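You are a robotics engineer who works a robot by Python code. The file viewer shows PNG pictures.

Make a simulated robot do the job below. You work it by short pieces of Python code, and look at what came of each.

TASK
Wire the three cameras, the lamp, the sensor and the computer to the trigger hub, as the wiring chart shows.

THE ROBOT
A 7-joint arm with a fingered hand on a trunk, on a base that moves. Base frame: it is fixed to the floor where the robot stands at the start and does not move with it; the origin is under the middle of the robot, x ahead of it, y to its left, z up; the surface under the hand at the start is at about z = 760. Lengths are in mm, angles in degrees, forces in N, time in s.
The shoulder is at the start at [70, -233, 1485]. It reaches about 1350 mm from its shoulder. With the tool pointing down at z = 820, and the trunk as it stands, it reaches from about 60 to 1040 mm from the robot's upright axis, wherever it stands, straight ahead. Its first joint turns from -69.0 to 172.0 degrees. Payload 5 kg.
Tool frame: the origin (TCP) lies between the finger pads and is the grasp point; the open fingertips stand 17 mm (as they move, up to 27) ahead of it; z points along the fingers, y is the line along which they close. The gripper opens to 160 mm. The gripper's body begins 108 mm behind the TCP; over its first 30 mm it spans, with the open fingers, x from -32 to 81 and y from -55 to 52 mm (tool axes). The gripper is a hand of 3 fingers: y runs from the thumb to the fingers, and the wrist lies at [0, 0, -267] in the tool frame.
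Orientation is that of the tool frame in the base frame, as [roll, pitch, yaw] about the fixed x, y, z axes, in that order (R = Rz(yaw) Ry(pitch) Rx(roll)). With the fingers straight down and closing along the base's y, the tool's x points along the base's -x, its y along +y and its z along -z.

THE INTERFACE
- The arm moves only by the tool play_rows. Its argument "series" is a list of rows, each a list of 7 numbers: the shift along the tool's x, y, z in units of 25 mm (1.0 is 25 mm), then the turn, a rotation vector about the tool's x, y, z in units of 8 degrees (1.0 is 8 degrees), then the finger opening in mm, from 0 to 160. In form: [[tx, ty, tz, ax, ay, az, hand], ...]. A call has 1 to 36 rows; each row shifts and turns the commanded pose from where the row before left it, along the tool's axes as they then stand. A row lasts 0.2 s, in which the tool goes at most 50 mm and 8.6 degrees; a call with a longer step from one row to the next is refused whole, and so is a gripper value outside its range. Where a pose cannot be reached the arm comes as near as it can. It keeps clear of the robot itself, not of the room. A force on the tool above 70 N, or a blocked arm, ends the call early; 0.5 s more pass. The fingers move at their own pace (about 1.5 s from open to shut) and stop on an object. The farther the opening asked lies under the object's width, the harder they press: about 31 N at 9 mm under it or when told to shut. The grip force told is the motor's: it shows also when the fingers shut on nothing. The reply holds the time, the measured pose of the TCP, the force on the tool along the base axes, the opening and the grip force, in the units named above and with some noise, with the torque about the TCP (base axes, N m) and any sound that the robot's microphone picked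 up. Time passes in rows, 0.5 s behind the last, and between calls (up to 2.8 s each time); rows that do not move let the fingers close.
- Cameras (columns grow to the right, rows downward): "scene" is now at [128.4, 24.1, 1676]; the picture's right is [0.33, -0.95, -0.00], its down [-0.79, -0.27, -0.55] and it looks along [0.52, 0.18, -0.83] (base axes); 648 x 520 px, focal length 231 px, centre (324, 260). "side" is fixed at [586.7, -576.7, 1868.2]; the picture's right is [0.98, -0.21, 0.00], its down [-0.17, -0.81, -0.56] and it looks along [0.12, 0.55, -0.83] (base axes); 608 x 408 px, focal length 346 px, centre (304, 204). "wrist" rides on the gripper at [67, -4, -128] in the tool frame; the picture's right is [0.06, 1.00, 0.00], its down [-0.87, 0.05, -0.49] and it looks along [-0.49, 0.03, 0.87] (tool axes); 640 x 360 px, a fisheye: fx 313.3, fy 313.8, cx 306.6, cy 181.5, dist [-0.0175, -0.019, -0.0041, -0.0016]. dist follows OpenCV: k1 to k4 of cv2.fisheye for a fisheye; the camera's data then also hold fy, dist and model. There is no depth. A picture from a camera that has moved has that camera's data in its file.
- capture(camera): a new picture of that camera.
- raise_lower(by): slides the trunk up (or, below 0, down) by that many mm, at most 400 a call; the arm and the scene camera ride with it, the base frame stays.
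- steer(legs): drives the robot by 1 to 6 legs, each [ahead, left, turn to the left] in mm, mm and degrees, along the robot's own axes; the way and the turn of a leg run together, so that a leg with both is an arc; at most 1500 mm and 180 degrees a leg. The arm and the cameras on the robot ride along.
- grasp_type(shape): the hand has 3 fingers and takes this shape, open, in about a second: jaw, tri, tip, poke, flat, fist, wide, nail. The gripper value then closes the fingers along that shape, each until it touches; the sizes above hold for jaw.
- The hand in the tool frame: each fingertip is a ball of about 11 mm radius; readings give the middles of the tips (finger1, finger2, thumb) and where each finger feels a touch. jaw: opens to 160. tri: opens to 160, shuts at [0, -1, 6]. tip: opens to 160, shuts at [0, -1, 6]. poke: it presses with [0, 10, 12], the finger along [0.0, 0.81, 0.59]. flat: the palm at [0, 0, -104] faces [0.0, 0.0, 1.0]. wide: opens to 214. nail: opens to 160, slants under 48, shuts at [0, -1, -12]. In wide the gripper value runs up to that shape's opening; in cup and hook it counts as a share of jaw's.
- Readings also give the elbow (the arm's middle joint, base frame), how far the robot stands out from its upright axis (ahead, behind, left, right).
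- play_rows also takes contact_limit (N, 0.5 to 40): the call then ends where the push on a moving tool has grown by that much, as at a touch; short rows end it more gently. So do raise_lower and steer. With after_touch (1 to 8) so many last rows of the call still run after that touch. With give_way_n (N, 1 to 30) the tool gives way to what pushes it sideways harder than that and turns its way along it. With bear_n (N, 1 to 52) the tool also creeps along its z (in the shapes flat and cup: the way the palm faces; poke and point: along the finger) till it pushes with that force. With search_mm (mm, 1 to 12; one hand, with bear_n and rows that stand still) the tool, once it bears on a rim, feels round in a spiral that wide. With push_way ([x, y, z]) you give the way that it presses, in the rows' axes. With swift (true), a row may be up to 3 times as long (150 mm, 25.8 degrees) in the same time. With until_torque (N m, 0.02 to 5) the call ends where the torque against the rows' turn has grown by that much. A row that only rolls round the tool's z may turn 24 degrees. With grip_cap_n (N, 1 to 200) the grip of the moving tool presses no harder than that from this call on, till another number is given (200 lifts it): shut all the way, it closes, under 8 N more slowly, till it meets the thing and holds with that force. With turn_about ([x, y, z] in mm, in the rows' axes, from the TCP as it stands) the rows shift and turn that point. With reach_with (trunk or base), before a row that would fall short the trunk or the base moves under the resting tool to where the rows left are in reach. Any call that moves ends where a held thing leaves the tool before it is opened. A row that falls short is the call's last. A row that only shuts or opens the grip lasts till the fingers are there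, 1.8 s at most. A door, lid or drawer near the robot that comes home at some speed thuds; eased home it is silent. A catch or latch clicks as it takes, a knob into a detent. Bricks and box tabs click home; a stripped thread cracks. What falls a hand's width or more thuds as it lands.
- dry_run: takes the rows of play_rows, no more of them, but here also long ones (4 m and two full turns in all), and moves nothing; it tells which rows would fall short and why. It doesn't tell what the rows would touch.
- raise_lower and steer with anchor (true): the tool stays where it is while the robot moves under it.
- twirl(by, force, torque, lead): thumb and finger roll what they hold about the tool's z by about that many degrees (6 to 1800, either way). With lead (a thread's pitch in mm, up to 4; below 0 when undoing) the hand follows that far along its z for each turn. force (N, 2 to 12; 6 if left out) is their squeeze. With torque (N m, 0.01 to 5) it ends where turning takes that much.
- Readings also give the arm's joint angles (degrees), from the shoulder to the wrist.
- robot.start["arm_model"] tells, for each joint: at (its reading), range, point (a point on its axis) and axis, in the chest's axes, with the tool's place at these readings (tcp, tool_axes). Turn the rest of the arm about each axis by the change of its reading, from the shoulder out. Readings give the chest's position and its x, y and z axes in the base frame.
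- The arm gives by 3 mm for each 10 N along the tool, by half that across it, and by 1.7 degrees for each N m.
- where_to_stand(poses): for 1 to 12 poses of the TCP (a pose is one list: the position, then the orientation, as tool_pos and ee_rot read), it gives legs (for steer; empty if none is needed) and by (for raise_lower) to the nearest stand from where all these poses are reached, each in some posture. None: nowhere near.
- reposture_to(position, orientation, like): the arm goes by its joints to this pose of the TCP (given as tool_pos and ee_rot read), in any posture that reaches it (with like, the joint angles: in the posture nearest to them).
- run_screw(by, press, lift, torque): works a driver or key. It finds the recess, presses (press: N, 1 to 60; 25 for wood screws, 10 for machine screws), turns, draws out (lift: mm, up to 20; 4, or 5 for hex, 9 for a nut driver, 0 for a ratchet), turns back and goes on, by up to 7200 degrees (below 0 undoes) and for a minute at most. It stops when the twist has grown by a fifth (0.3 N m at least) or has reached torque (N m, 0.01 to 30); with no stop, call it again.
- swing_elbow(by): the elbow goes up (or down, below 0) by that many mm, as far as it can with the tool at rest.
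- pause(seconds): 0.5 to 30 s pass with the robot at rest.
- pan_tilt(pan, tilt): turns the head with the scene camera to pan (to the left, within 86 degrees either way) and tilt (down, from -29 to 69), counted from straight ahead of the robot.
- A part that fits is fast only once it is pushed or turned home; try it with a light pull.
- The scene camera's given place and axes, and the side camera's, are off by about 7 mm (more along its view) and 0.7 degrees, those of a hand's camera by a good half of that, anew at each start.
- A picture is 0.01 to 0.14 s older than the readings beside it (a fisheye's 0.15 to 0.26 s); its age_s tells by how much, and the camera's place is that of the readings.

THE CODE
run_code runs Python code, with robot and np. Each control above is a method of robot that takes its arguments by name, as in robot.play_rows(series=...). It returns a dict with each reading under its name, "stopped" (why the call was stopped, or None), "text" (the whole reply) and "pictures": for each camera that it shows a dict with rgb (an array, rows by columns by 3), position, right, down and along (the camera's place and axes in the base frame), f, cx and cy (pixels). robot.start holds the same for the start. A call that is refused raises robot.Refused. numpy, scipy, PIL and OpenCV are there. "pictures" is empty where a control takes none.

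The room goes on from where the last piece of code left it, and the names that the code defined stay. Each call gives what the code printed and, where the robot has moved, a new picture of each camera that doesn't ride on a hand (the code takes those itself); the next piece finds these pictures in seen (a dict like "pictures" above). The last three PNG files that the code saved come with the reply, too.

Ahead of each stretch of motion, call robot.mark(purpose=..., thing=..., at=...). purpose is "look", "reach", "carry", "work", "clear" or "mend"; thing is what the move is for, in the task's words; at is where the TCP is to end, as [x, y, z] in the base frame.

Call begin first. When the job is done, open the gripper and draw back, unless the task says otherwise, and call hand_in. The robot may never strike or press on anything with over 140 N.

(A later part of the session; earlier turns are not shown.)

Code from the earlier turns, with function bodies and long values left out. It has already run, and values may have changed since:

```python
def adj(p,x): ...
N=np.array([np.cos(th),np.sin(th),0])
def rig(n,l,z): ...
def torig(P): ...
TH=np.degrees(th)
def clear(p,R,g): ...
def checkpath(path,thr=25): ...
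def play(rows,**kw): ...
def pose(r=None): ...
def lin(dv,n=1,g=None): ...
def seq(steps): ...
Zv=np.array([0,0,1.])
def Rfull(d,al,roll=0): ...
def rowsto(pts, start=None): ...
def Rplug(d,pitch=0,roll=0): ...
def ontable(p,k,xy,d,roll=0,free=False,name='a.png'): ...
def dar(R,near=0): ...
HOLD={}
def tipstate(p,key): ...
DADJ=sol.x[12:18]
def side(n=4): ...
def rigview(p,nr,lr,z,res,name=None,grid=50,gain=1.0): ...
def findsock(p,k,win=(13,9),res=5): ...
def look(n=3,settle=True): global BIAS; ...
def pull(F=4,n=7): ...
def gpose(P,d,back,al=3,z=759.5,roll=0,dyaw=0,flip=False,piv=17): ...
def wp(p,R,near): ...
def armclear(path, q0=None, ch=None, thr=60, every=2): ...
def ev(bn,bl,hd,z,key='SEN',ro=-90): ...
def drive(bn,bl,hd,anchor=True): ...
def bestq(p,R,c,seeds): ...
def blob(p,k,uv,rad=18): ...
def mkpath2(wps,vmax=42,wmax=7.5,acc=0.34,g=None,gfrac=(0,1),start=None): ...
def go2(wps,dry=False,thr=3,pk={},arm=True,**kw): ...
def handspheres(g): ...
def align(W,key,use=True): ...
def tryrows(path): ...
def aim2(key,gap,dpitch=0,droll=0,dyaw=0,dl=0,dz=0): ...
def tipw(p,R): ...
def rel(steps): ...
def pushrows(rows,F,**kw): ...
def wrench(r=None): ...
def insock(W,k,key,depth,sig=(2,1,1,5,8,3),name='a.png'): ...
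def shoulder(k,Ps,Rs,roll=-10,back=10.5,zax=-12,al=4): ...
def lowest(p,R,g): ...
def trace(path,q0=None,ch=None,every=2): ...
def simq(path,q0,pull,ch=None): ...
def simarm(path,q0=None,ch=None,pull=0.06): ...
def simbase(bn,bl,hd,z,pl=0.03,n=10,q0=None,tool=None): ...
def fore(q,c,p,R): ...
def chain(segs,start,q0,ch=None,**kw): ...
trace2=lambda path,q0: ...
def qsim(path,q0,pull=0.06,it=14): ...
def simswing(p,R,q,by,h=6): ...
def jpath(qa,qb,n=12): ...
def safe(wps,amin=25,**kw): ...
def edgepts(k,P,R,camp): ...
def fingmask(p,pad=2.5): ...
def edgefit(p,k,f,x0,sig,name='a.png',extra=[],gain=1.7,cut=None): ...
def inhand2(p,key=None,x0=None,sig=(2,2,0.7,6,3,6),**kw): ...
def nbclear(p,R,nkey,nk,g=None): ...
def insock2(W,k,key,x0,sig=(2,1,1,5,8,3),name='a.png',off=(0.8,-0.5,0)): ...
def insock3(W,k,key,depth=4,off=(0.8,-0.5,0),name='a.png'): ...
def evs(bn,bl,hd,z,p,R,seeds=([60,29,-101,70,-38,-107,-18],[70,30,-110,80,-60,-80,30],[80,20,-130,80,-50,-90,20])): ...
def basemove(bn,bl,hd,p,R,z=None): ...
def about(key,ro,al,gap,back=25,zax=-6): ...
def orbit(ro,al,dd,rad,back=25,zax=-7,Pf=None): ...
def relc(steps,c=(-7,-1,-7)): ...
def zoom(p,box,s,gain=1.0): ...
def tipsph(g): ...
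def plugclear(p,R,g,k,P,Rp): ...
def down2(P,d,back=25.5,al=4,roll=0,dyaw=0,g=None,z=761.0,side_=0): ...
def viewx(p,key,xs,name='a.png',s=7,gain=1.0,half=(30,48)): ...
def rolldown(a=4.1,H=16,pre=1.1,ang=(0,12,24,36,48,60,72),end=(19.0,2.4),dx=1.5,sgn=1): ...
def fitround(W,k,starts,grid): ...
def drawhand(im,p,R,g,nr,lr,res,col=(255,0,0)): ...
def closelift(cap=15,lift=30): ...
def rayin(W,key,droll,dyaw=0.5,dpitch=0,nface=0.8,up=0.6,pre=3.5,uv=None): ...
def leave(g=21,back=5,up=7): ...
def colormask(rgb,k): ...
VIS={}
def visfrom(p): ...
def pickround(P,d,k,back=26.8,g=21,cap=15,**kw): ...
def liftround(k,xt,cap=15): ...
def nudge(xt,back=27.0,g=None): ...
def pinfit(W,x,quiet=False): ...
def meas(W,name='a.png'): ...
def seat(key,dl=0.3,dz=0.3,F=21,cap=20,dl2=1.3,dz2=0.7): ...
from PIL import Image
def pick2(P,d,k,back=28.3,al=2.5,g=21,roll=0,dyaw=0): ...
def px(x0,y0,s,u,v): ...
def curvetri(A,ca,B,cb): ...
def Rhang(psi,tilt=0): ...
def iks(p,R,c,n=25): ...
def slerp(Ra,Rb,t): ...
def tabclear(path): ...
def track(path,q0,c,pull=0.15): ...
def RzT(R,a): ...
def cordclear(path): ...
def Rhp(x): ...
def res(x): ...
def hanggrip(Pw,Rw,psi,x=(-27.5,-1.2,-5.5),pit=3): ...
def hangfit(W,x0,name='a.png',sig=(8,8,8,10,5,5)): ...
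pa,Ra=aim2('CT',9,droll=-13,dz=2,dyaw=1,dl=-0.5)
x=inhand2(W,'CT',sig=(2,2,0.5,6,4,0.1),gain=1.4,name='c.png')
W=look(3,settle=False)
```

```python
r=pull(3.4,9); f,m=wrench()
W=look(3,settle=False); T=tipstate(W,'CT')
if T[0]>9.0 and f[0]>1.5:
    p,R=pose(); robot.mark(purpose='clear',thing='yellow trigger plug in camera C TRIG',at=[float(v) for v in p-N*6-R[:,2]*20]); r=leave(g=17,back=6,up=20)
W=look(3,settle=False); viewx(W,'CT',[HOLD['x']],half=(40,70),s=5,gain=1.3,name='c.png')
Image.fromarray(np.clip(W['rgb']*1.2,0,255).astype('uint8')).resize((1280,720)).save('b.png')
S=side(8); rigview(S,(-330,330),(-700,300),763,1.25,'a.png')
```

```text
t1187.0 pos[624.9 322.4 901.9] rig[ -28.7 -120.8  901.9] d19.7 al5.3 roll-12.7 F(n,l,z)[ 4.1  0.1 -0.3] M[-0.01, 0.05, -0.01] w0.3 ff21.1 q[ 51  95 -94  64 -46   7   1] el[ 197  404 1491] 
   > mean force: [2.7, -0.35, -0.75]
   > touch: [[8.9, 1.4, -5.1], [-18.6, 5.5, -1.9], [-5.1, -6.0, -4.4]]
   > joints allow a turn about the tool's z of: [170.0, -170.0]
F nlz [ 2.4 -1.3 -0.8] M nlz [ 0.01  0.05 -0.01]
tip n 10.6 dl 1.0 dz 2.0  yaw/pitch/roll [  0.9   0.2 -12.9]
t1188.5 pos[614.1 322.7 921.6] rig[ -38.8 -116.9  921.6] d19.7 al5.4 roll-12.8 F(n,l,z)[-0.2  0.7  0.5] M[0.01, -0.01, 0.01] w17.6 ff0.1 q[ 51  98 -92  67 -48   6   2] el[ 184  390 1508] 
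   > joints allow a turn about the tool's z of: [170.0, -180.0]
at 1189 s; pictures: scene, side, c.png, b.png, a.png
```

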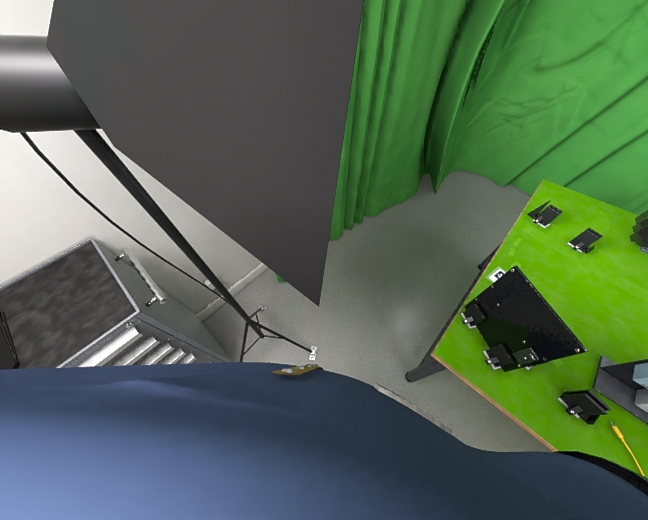

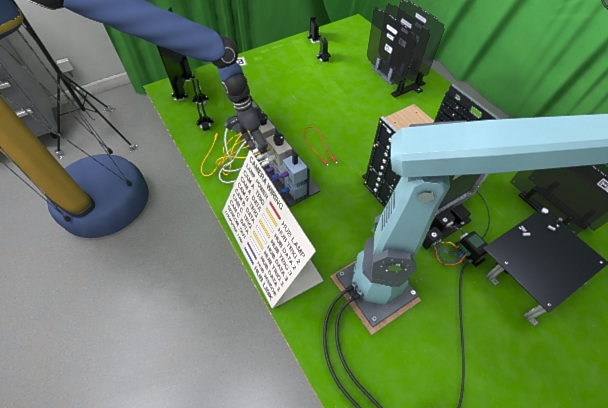

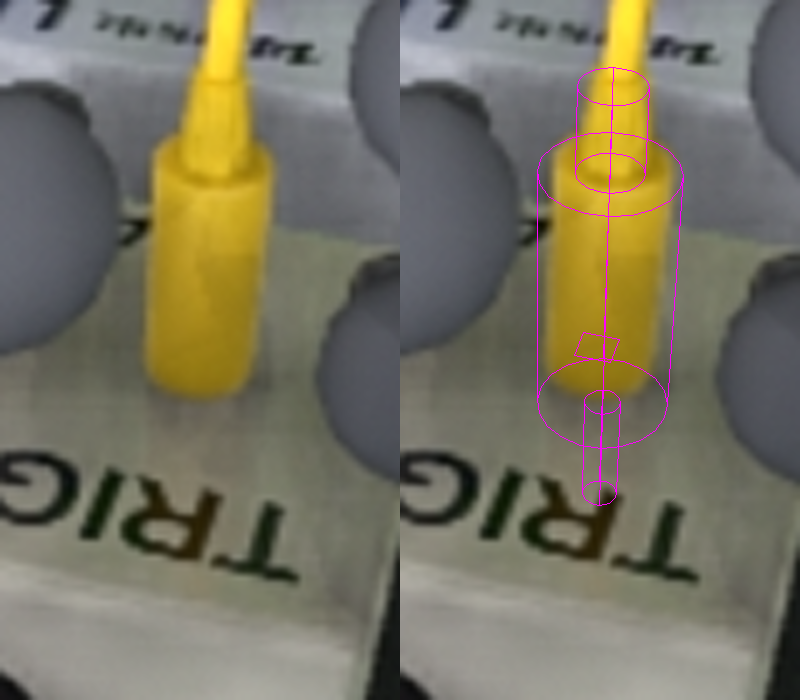

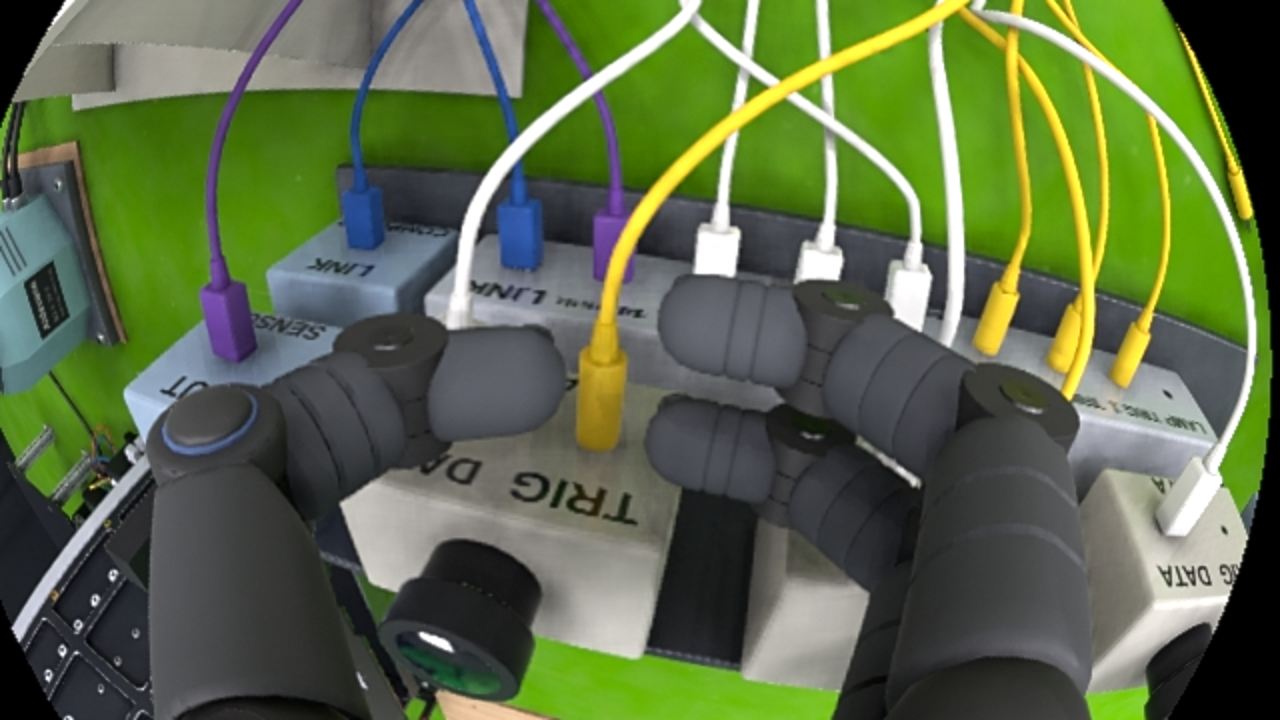

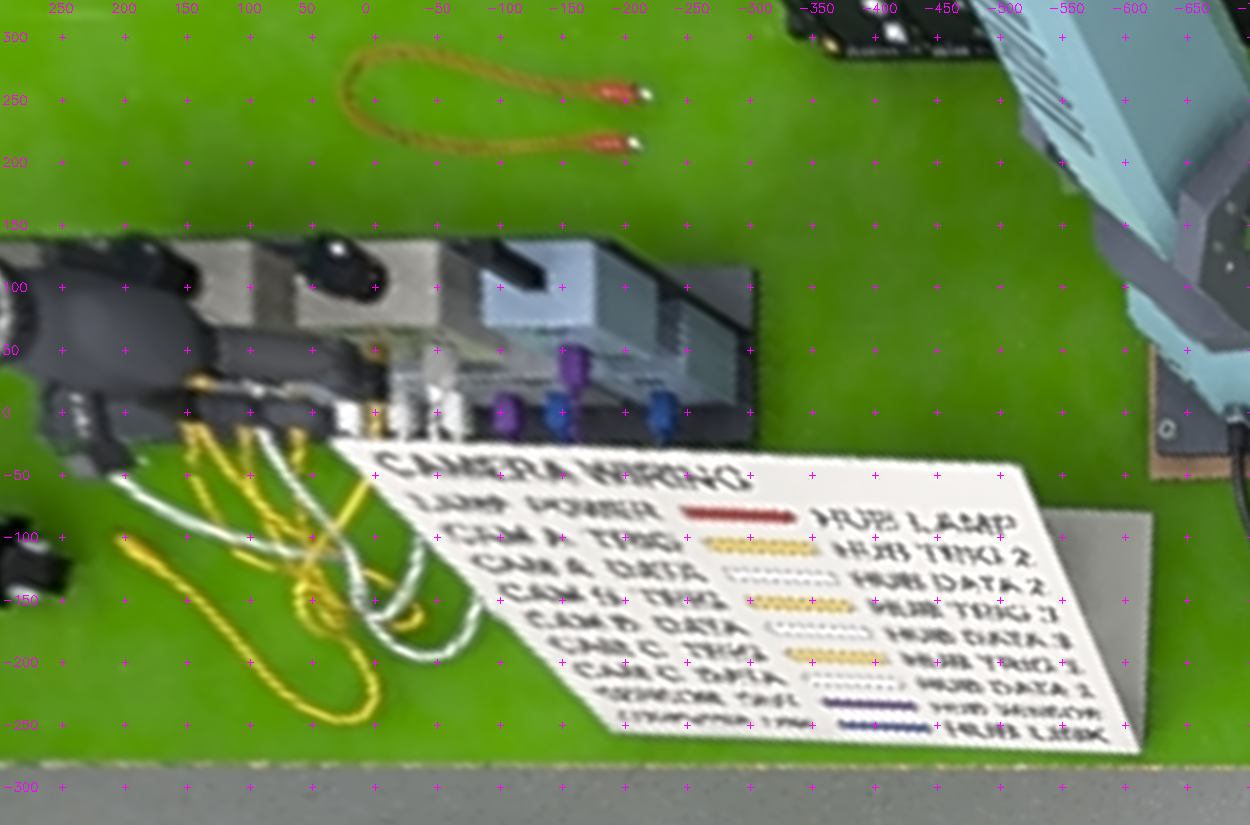

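```python
S0=dict(robot.start['pictures']['side']); S0['rgb']=S0['rgb'].astype(np.float32)
S0a=adj(S0,DADJ)
a=rigview(S0a,(-300,0),(-700,-100),760,2); b=rigview(S,(-300,0),(-700,-100),760,2)
Image.fromarray(np.vstack([a,b])).save('a.png')
d=np.abs(S0['rgb']/S0['rgb'].mean((0,1))-S['rgb']/S['rgb'].mean((0,1))).max(2)
Image.fromarray(np.clip(d*300,0,255).astype('uint8')).resize((1216,816)).save('b.png')
```

```text
at 1189 s; pictures: a.png, b.png
```

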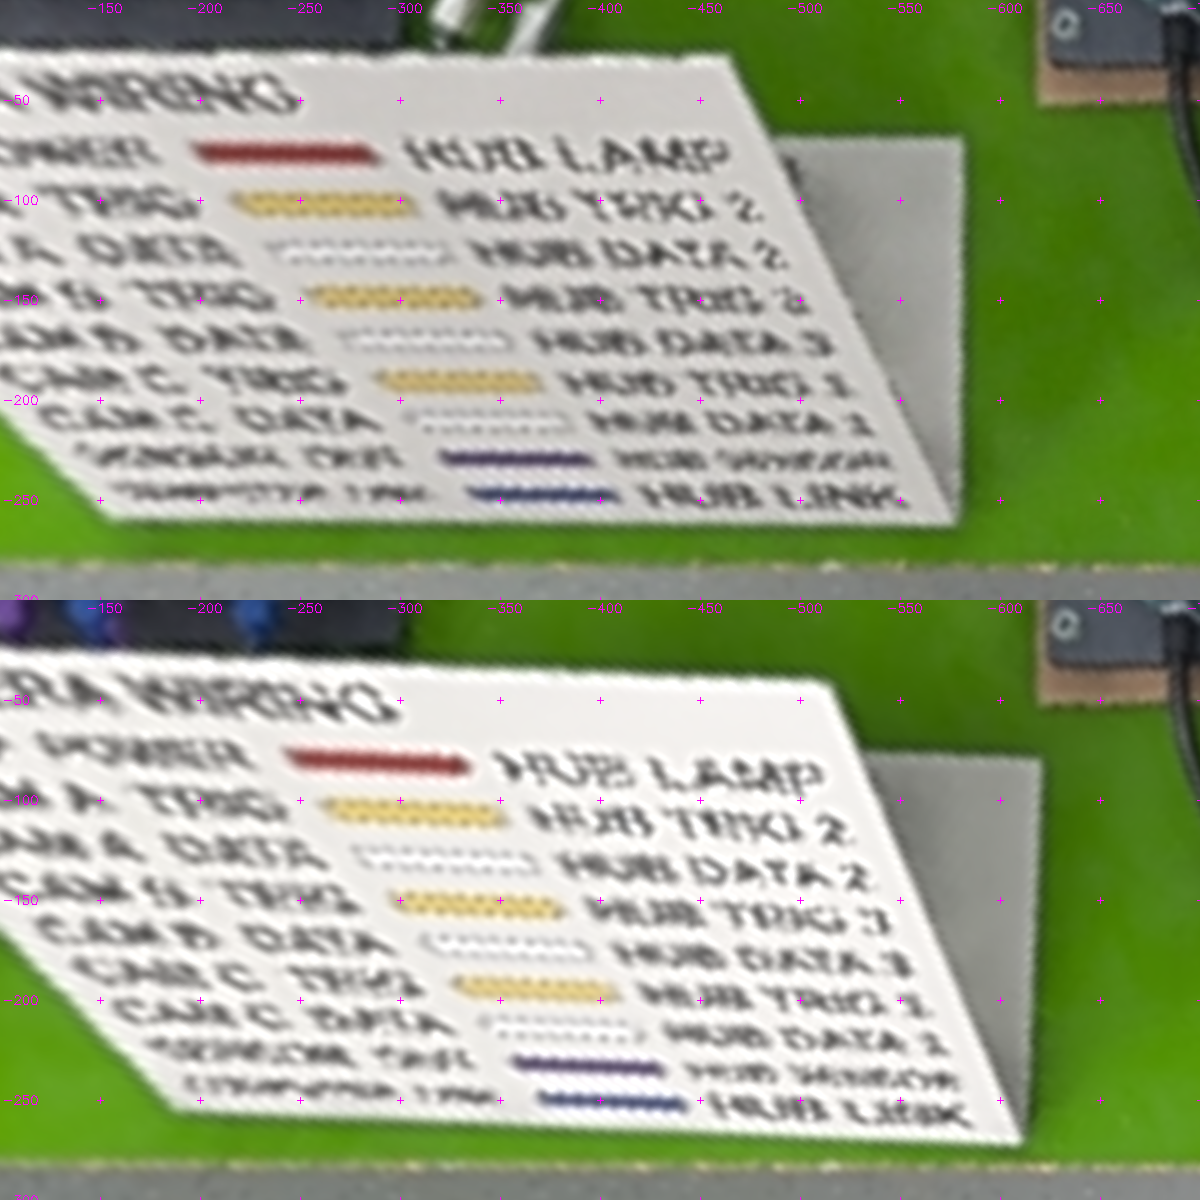

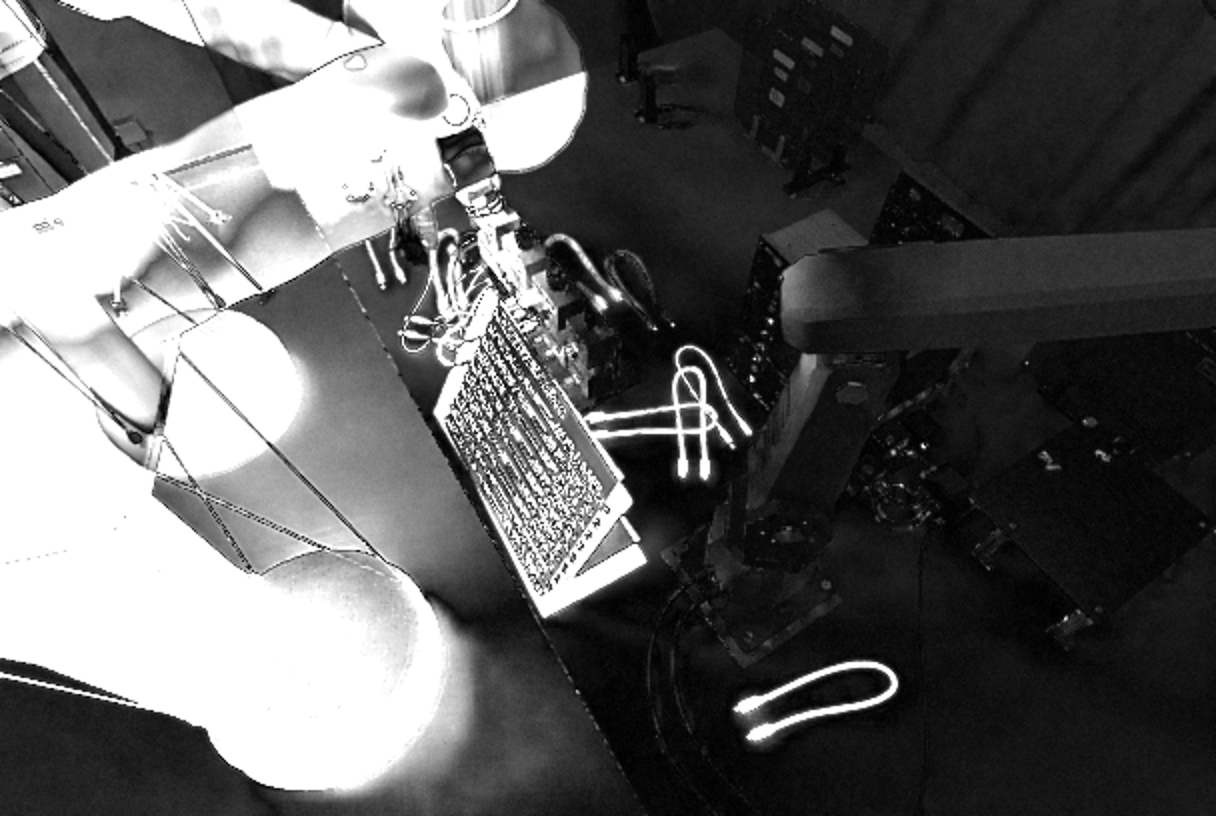

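```python
rigview(S,(-290,-20),(-40,360),765,3,'a.png',grid=25)
for hd in (42,50,58,66):
  for dl in (0,):
    P1=rig(-100,200,765.5); pg,Rg=gpose(P1,TH+46,28,2.5,761,dyaw=hd-46)
    print(hd,torig(pg).round(),{k:round(float(v)) for k,v in clear(pg,Rg,22).items() if v<40})
```

```text
42 [-120.  181.  761.] {'clamp1': 23, 'clamp1b': 3}
50 [-119.  180.  761.] {'clamp1': 30, 'clamp1b': 9}
58 [-118.  179.  761.] {'clamp1': 37, 'clamp1b': 15}
66 [-117.  178.  761.] {'clamp1b': 20}
at 1189 s; pictures: a.png
```

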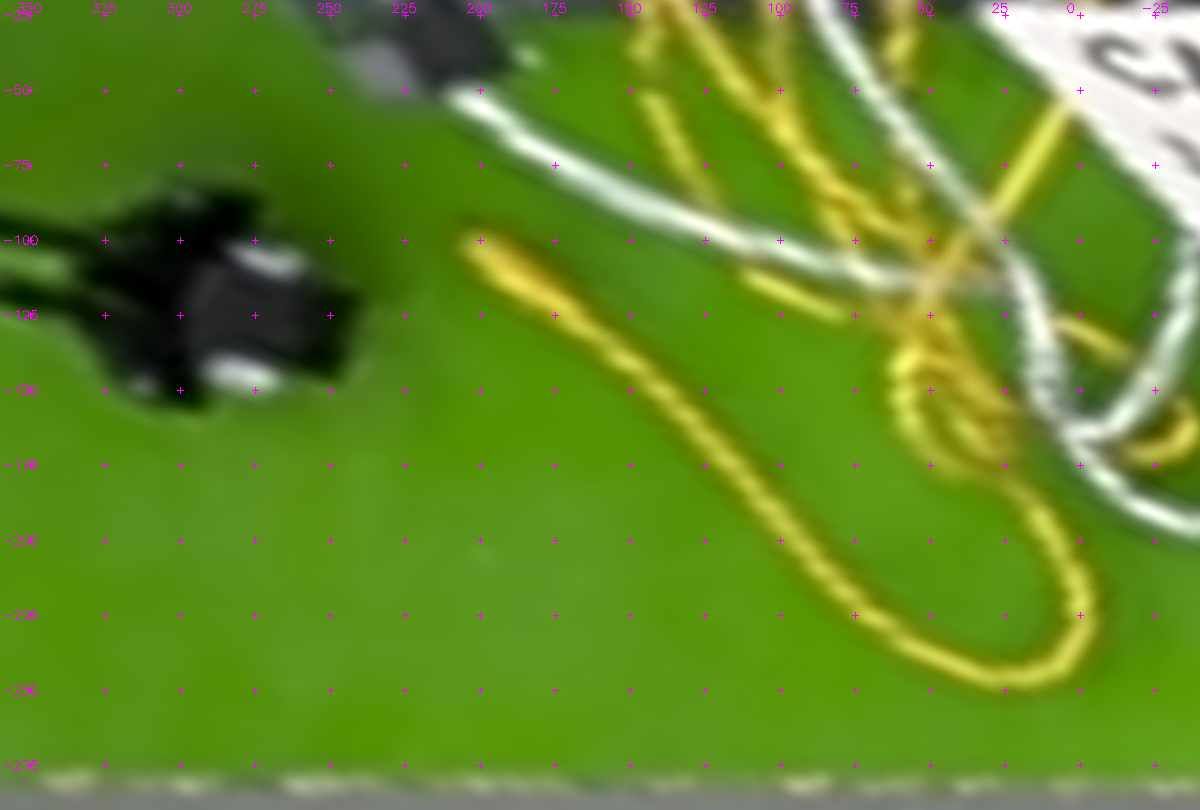

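```python
P1=rig(-101,200,765.5); d1=TH+55; pg,Rg=gpose(P1,d1,27,2.5,761,dyaw=3)
robot.mark(purpose='reach',thing='free plug of the TRIG 2 cable',at=[float(v) for v in pg])
w=[(rig(-62,-98,985),Rfull(TH,5,-10)),(rig(-115,70,1000),Rfull(TH+25,3,-3)),(rig(-128,178,910),Rfull(TH+54,3,0)),(pg+Zv*50,Rg)]
path=mkpath2(w,g=21); print(len(path),checkpath(path,50),tryrows(path))
r=safe(w,g=21,vmax=38,thr=5)
W=look(4); VIS['m']=None
P1,d1=ontable(W,'yellow',(P1-Rplug(d1)[:,0]*14)[:2],d1,name='a.png'); print(torig(P1),d1-TH)
Image.fromarray(np.clip(W['rgb']*1.2,0,255).astype('uint8')).resize((1280,720)).save('b.png')
```

```text
15 {'rig': (17, 0), 'lens': (27, 0), 'clamp1': (37, 13), 'clamp1b': (30, 14), 'chart': (47, 1)} every row is in reach
arm ('lens', 124, 0.0, array([ 39.,  95., -88.,  94., -39.,   2., -34.]), array([-399.,   93., 1490.]))
near: {'rig': (17, 0)}
t1192.2 pos[440.7 572.7 809.7] rig[-116.1  177.5  809.7] d77.9 al2.4 roll0.0 F(n,l,z)[ 0.2 -0.5  0.5] M[-0.01, 0.04, -0.01] w20.0 ff0.0 q[ 44  95 -93  94 -39   2 -34] el[ 198  406 1498] 
   > joints allow a turn about the tool's z of: [200.0, -130.0]
yellow mid [443.9 584.2  69.2] front [448.8 597.2 765.5] rms 0.101
[-100.08278402  197.70599278  765.5       ] 49.20004911970835
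at 1193 s; pictures: scene, side, a.png, b.png
```

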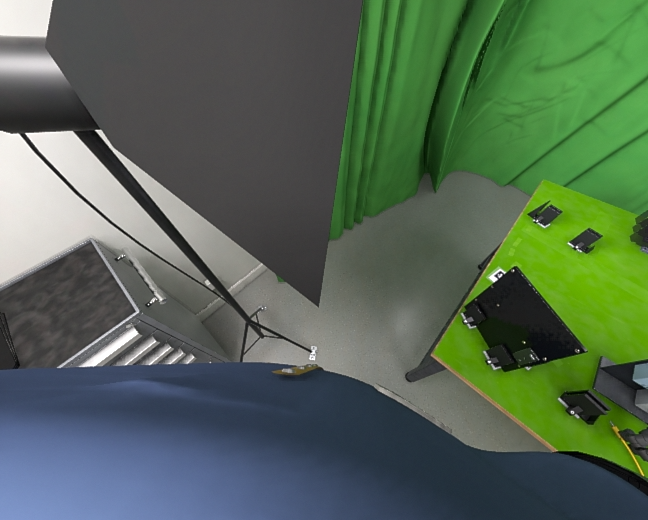

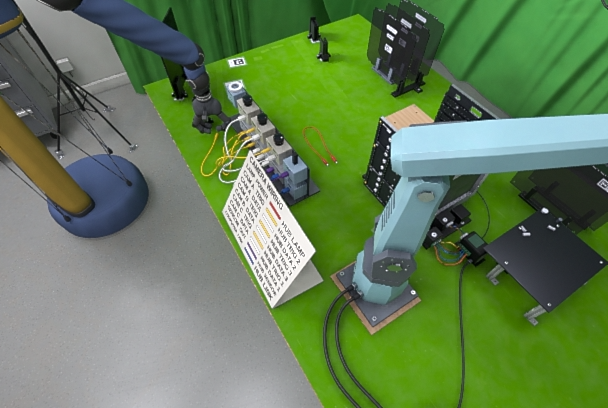

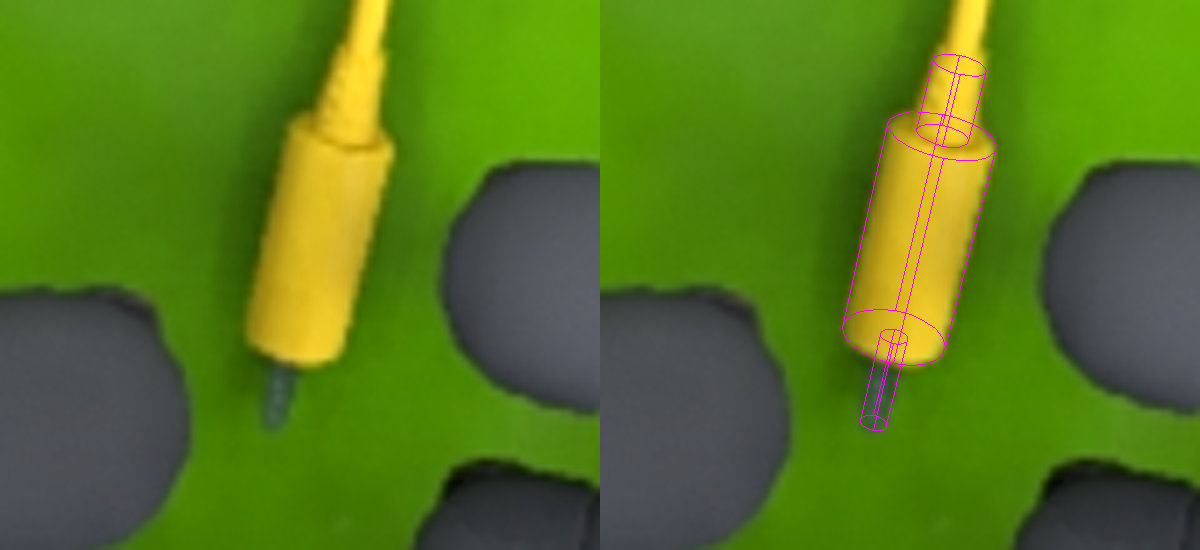

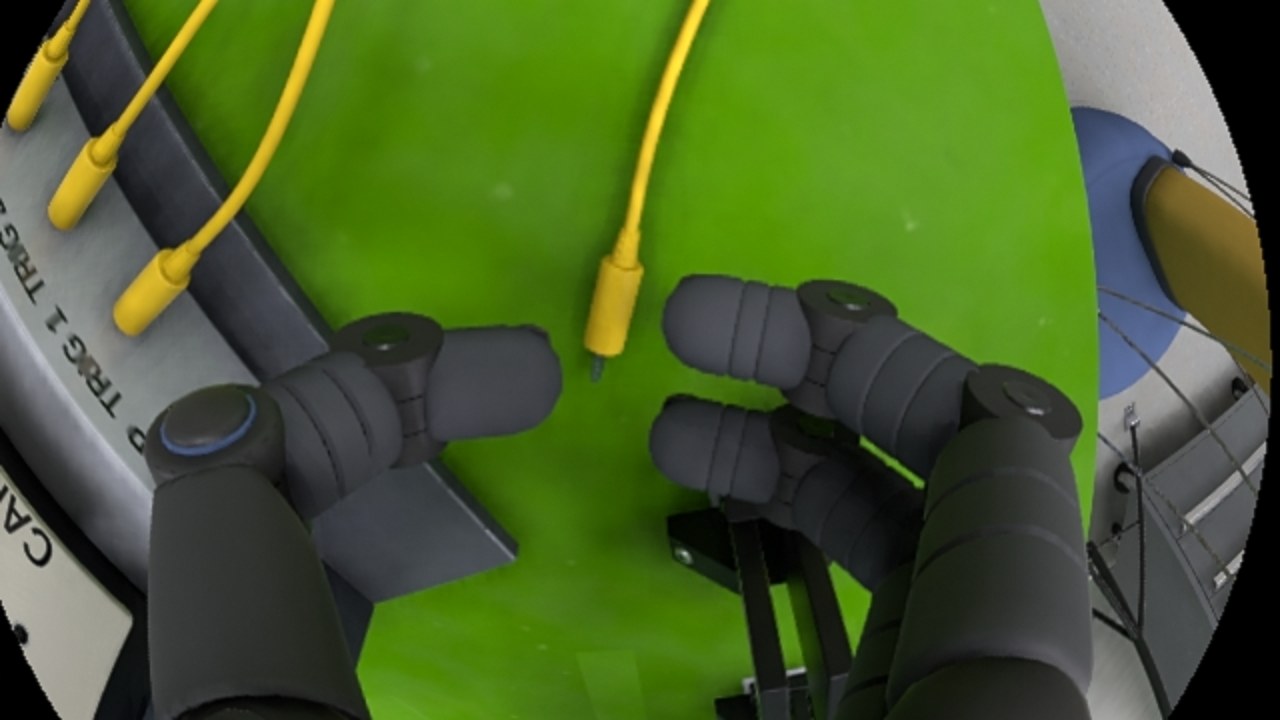

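```python
pg,Rg=gpose(P1,d1,26,2.5,761,dyaw=5); print({k:round(float(v)) for k,v in clear(pg,Rg,21).items() if v<40})
r=play(rowsto([(pg+Zv*14,Rg,21,2),(pg-Zv*3,Rg,21,2)]),contact_limit=2.5)
print(r.get('touch'))
if pose()[0][2]<763:
    pe=rig(-196,382,761); robot.mark(purpose='carry',thing='free plug of the TRIG 2 cable, aside from the lamp cord',at=[float(v) for v in pe])
    r=closelift(cap=11,lift=24)
    w=[(rig(-185,205,835),Rfull(TH+62,3,0)),(rig(-232,295,878),Rfull(TH+76,3,0)),(rig(-218,376,850),Rfull(TH+83,3,0)),(rig(-198,382,785),Rfull(TH+83,2.5,-1))]
    path=mkpath2(w,vmax=24,acc=0.2); print(len(path),checkpath(path,50),tryrows(path))
W=look(3,settle=False); Image.fromarray(np.clip(W['rgb']*1.2,0,255).astype('uint8')).resize((1280,720)).save('b.png')
```

```text
{'clamp1': 35, 'clamp1b': 13}
t1195.6 pos[438.5 573.5 760.6] rig[-117.9  179.   760.6] d74.0 al2.7 roll0.1 F(n,l,z)[-0.  -0.4  0.8] M[-0.01, 0.02, 0.03] w20.2 ff0.0 q[ 42  92 -95  90 -34   2 -30] el[ 216  421 1467] STOP:stopped in row 4: the force on the tool changed by as much as was asked; the commanded pose now lies on the row's line, as far along as the tool got
   > touch: [[20.4, 12.4, -2.5], -, -]
   > joints allow a turn about the tool's z of: [200.0, -140.0]
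   > stopped in row 4: the force on the tool changed by as much as was asked; the commanded pose now lies on the row's line, as far along as the tool got
[[20.4, 12.4, -2.5], None, None]
t1197.1 pos[439.4 573.7 761.4] rig[-117.   178.8  761.4] d74.0 al2.7 roll-0.0 F(n,l,z)[ 0.3 -1.1  1.9] M[0.01, 0.06, 0.0] w4.9 ff4.7 q[ 42  92 -95  91 -34   2 -30] el[ 216  421 1467] 
   > touch: [[13.9, 6.5, -6.6], [-13.5, 3.5, -8.6], [-1.3, -6.5, -9.7]]
   > joints allow a turn about the tool's z of: [200.0, -140.0]
t1198.4 pos[440.2 572.9 783.5] rig[-116.5  177.8  783.5] d74.0 al2.7 roll-0.0 F(n,l,z)[0.4 0.5 0.1] M[0.04, 0.01, 0.0] w4.5 ff5.6 q[ 42  94 -94  92 -36   2 -30] el[ 204  414 1480] 
   > touch: [[13.0, 3.3, -9.3], [-14.4, 3.3, -7.8], [-0.9, -6.0, -9.0]]
   > joints allow a turn about the tool's z of: [200.0, -140.0]
[[14.8, 11.9, -11.7], [-15.4, 11.9, -10.8], [-0.2, -14.9, -13.4]]
20 {'clamp1': (13, 13), 'clamp2': (43, 19), 'clamp1b': (20, 1)} every row is in reach
at 1198 s; pictures: scene, side, b.png
```

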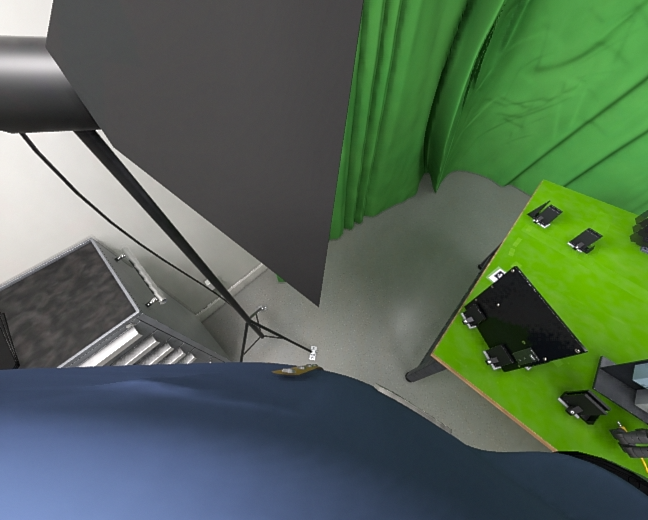

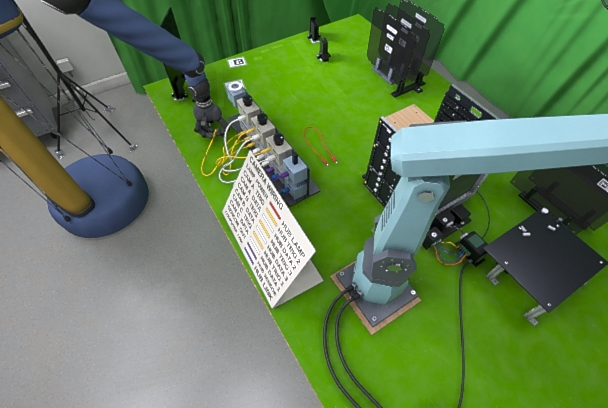

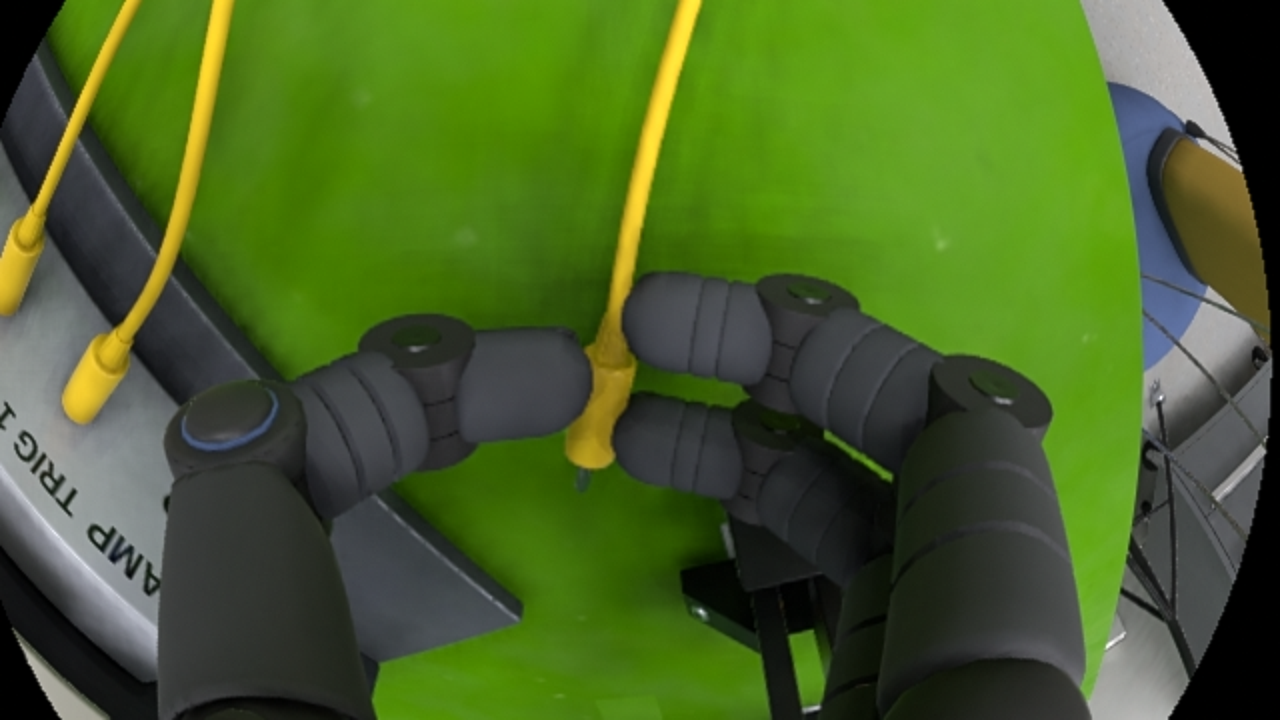

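```python
w=[(rig(-185,203,835),Rfull(TH+62,3,0)),(rig(-234,295,876),Rfull(TH+76,3,0)),(rig(-228,345,868),Rfull(TH+81,3,0))]
r=safe(w,vmax=24,acc=0.2,thr=8)
S=side(4); Image.fromarray(np.clip(S['rgb'],0,255).astype('uint8')[75:205,150:280]).resize((1040,1040),Image.BICUBIC).save('c.png')
```

```text
arm ('lens', 115, 0.0, array([ 35.,  99., -83., 121., -42., -13., -42.]), array([-418.,   87., 1527.]))
near: {'clamp1': (19, 14), 'clamp1b': (19, 1)}
t1201.8 pos[277.5 692.2 868.3] rig[-228.5  345.7  868.3] d101.2 al3.1 roll0.1 F(n,l,z)[0.1 0.3 0.6] M[0.01, -0.02, 0.03] w4.5 ff5.5 q[ 41 100 -88 121 -43 -13 -42] el[ 177  389 1531] 
   > touch: [[13.6, 3.0, -8.8], [-14.1, 3.0, -8.0], [-0.8, -5.8, -9.0]]
   > joints allow a turn about the tool's z of: [210.0, -130.0]
at 1202 s; pictures: scene, side, c.png
```

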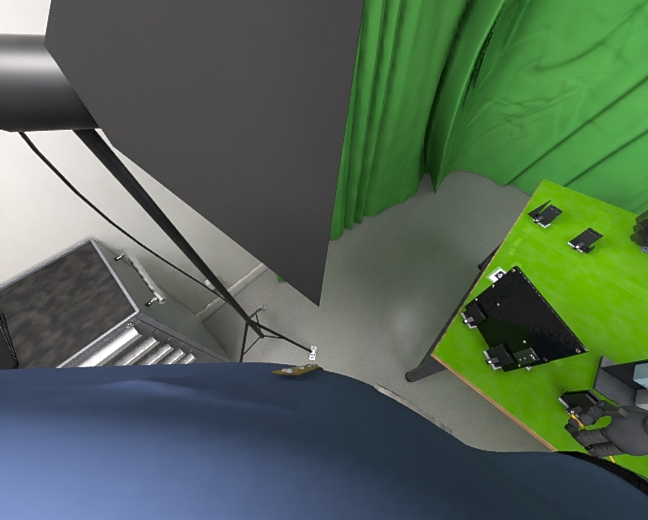

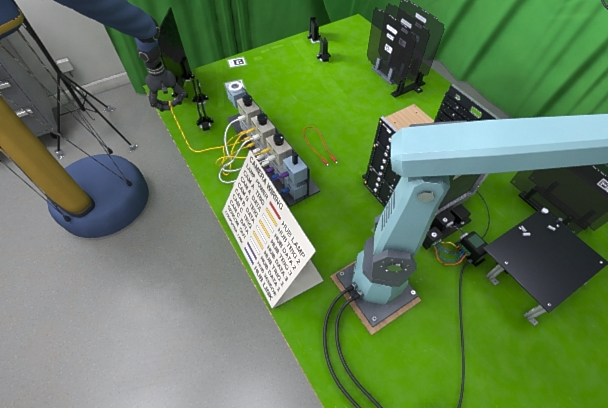

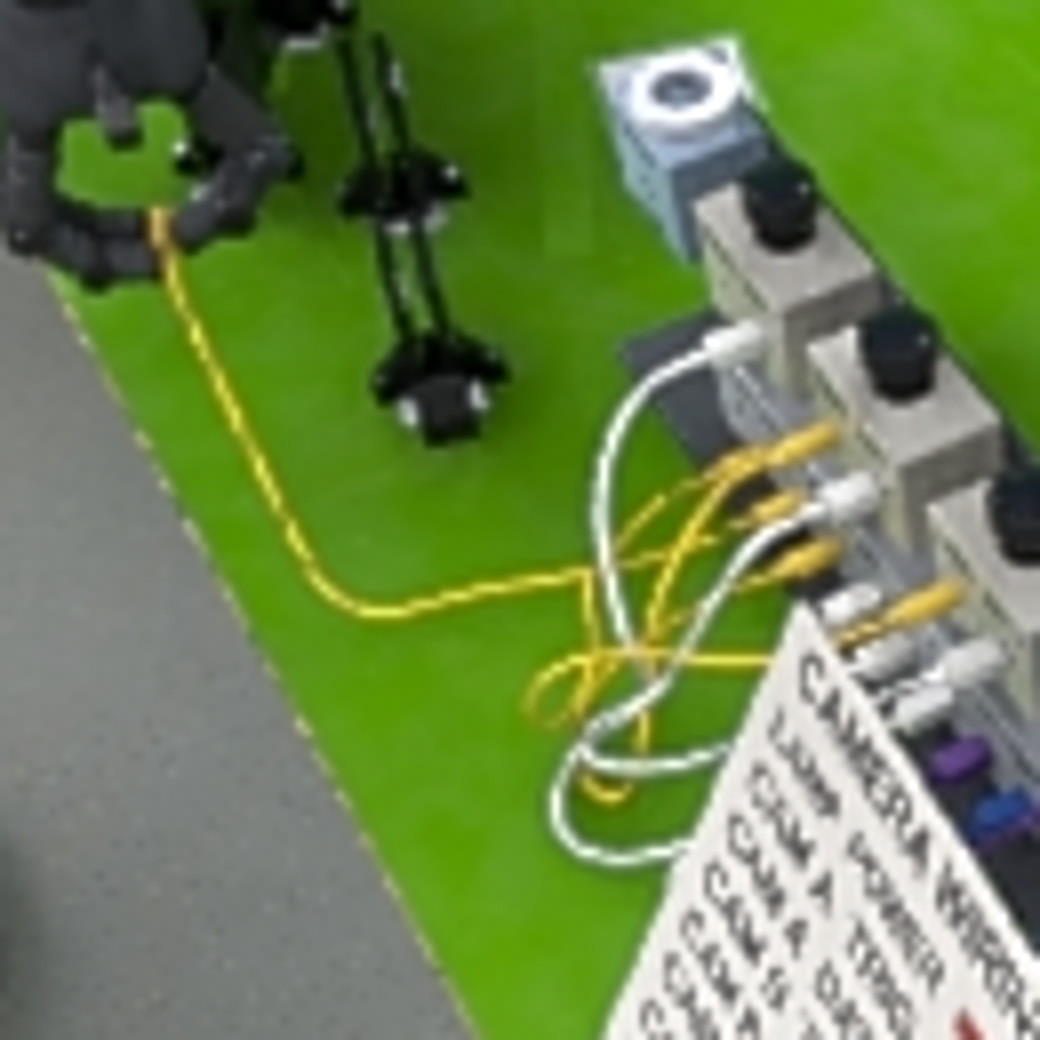

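```python
Re=Rfull(TH+86,2.6,0)
w=[(rig(-216,381,830),Rfull(TH+85,3,0)),(rig(-201,386,775),Re)]
r=safe(w,vmax=24,acc=0.25,thr=8)
p,R=pose(); r=play(lin(-Zv*17,2),contact_limit=2.0)
p,R=pose(); robot.mark(purpose='clear',thing='free plug of the TRIG 2 cable',at=[float(v) for v in p+Zv*45-N*8])
r=play(seq([(Zv*0.8,2,21),(Zv*20,2,21),(Zv*24-N*8,2,21)]))
W=look(3); VIS['m']=None
P1,d1=ontable(W,'yellow',(p+R@np.array([-12,-1,0]))[:2],TH+83,name='a.png'); print(torig(P1),d1-TH)
```

```text
arm ('plate', 99, 0.0, array([ 36.,  88., -86., 112., -41., -17., -46.]), array([-363.,  114., 1438.]))
near: {'clamp1': (11, 2)}
t1203.7 pos[289.  737.8 773.2] rig[-202.1  384.6  773.2] d106.1 al2.4 roll0.0 F(n,l,z)[-0.9 -0.   0. ] M[-0.04, -0.01, 0.0] w4.5 ff4.5 q[ 38  89 -88 113 -40 -17 -46] el[ 227  435 1446] 
   > touch: [[12.5, 3.5, -8.2], [-13.5, 2.9, -8.1], [-0.8, -6.3, -9.9]]
   > joints allow a turn about the tool's z of: [210.0, -120.0]
t1205.2 pos[289.6 738.7 759.1] rig[-201.2  385.2  759.1] d106.1 al2.4 roll-0.1 F(n,l,z)[ 0.2 -0.2  0. ] M[0.01, 0.05, -0.01] w4.5 ff4.7 q[ 37  88 -89 112 -39 -17 -47] el[ 231  439 1436] STOP:stopped in row 2: the force on the tool changed by as much as was asked; the commanded pose now lies on the row's line, as far along as the tool got
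   > touch: [[13.0, 2.8, -9.2], [-13.9, 2.7, -9.1], [-0.8, -6.4, -9.3]]
   > joints allow a turn about the tool's z of: [220.0, -120.0]
   > stopped in row 2: the force on the tool changed by as much as was asked; the commanded pose now lies on the row's line, as far along as the tool got
t1208.3 pos[282.7 734.8 804.1] rig[-209.   383.9  804.1] d106.2 al2.5 roll-0.2 F(n,l,z)[-1.1  0.5  0.7] M[0.01, 0.01, 0.03] w19.3 ff0.0 q[ 38  92 -87 116 -42 -17 -45] el[ 218  423 1466] 
   > joints allow a turn about the tool's z of: [210.0, -120.0]
yellow mid [288.6 742.9 123.5] front [280.9 754.5 765.5] rms 0.119
[-203.9440059   403.01056123  765.5       ] 103.42182275170744
at 1209 s; pictures: scene, side, a.png
```

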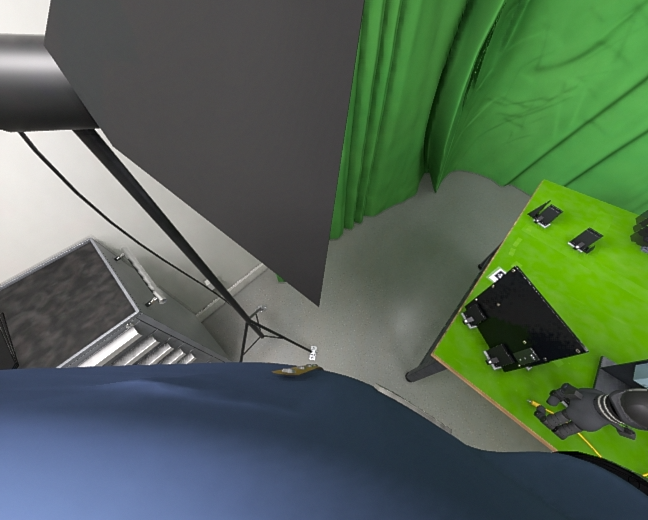

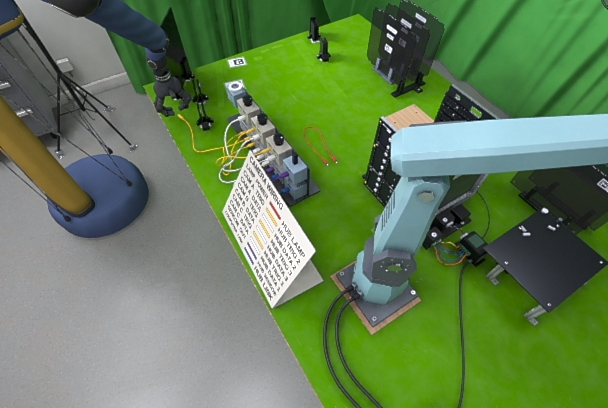

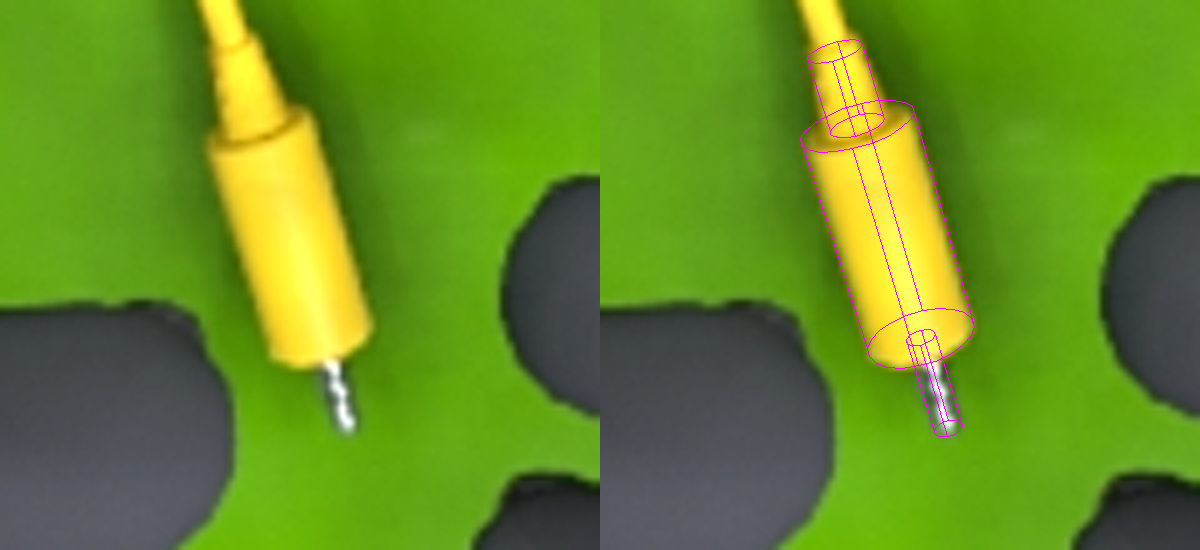

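```python
HOLD.update(k='yellow',x=np.array([-27.5,-1.0,-3.3,3,4,0]))
PS={'pickR':gpose(rig(215,-204,765),TH-90,26,4,761,roll=7),'up':(rig(185,-60,1250),Rfull(TH-55,20,0)),'td':(rig(150,400,1230),Rfull(TH+0,25,0)),'hL':aim2('hLAMP',-12,droll=-15),'pick2':gpose(rig(110,400,765),TH+45,26,3,761),'LAMP':aim2('LAMP',-12,droll=-5),'pickY':gpose(P1,d1,28,2.5,761,dyaw=-14),'AT':aim2('AT',-13,droll=-13)}
print({k:round(float(v)) for k,v in clear(*PS['pickY'],24).items() if v<60})
sd=([60,29,-101,70,-38,-10,18],[40,90,-88,90,-40,0,0],[70,40,-110,80,-60,-10,60])
for bn,bl,hd in [(-620,450,30),(-620,550,30),(-620,600,20),(-620,600,35),(-620,650,25),(-660,550,20),(-620,550,10),(-620,700,20),(-680,600,30)]:
    o={k:evs(bn,bl,hd,1487,*PS[k],seeds=sd) for k in PS}
    print(bn,bl,hd,{k:None if v is None else (v[0],v[1][1]) for k,v in o.items()}, None if o['pickR'] is None else o['pickR'][1][3])
```

```text
{'clamp1': 4, 'clamp2': 41, 'clamp1b': 30, 'clamp1c': 46}
-620 450 30 {'pickR': (30, 78), 'up': None, 'td': (11, 202), 'hL': (11, 59), 'pick2': (23, 66), 'LAMP': (12, 153), 'pickY': (20, 103), 'AT': (8, 147)} [ 56.  64. -86.  66. -54.  -8. 100.]
-620 550 30 {'pickR': (32, 78), 'up': None, 'td': (9, 202), 'hL': (15, 59), 'pick2': (25, 69), 'LAMP': (13, 153), 'pickY': (19, 103), 'AT': (9, 147)} [ 56.  64. -87.  54. -52.  -0.  91.]
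-620 600 20 {'pickR': (28, 74), 'up': (1, 412), 'td': (13, 202), 'hL': (15, 59), 'pick2': (24, 70), 'LAMP': (14, 153), 'pickY': (22, 103), 'AT': (10, 147)} [ 63.  48. -90.  36. -56.   3.  80.]
-620 600 35 {'pickR': (35, 81), 'up': None, 'td': (5, 202), 'hL': (20, 59), 'pick2': (27, 73), 'LAMP': (16, 153), 'pickY': (17, 103), 'AT': (13, 147)} [ 52.  69. -88.  49. -49.   7.  90.]
-620 650 25 {'pickR': (27, 77), 'up': None, 'td': (10, 202), 'hL': (18, 59), 'pick2': (26, 74), 'LAMP': (15, 153), 'pickY': (21, 103), 'AT': (12, 147)} [ 61.  52. -92.  29. -54.  11.  77.]
-660 550 20 {'pickR': (27, 72), 'up': (3, 449), 'td': (14, 202), 'hL': (13, 59), 'pick2': (23, 70), 'LAMP': (14, 153), 'pickY': (22, 103), 'AT': (10, 147)} [ 64.  43. -90.  33. -57.   2.  82.]
-620 550 10 {'pickR': (26, 71), 'up': (6, 442), 'td': (16, 202), 'hL': (13, 59), 'pick2': (22, 69), 'LAMP': (14, 153), 'pickY': (20, 103), 'AT': (11, 147)} [ 66.  34. -91.  34. -58.  -2.  80.]
-620 700 20 {'pickR': (10, 74), 'up': (1, 395), 'td': (11, 202), 'hL': (19, 59), 'pick2': (25, 76), 'LAMP': (16, 153), 'pickY': (23, 103), 'AT': (13, 147)} [  65.   38. -137.   13.  -31.   43.  104.]
-680 600 30 {'pickR': (23, 75), 'up': None, 'td': (10, 202), 'hL': (17, 59), 'pick2': (26, 74), 'LAMP': (15, 153), 'pickY': (23, 103), 'AT': (11, 147)} [ 61.  51. -95.  25. -53.  13.  81.]
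at 1209 s; pictures: none, as the robot has not moved
```

```python
pg,Rg=PS['pickR']
robot.mark(purpose='reach',thing='plug of the red lamp cable',at=[float(v) for v in pg])
w1=[(rig(-218,378,900),Rfull(TH+82,3,0)),(rig(-175,335,1060),Rfull(TH+45,4,0))]
path=mkpath2(w1,g=21); o=simarm(path); print(len(path),checkpath(path,60),o,tryrows(path))
c,pe,Re=basemove(-620,580,28,*path[-1][:2]); print(torig(pe),dar(Re),clear(pe,Re,21)['chart'])
w2=[(rig(20,-60,1075),Rfull(TH-20,6,0)),(rig(185,-145,990),Rfull(TH-70,5,4)),(pg+Zv*70,Rg)]
chain([w2],(pe,Re),o[3],c)
```

```text
10 {'clamp1': (21, 1), 'clamp2': (41, 0), 'clamp1b': (56, 0)} ('plate', 101, 0.0, array([ 44., 110., -68., 126., -60.,  -1.,  -2.]), array([-493.,   77., 1604.])) every row is in reach
[-163.22286101  -32.63304795 1060.        ] (np.float64(48.53131408324103), np.float64(3.999999999999999), np.float64(1.2722218725854067e-14)) 128.77662199379017
20 {} ('lens', 124, 0.0, array([ 49.,  64., -62.,  53., -65., -11.,  81.]), array([-228.,  -95., 1318.]))
at 1209 s; pictures: scene, side
```

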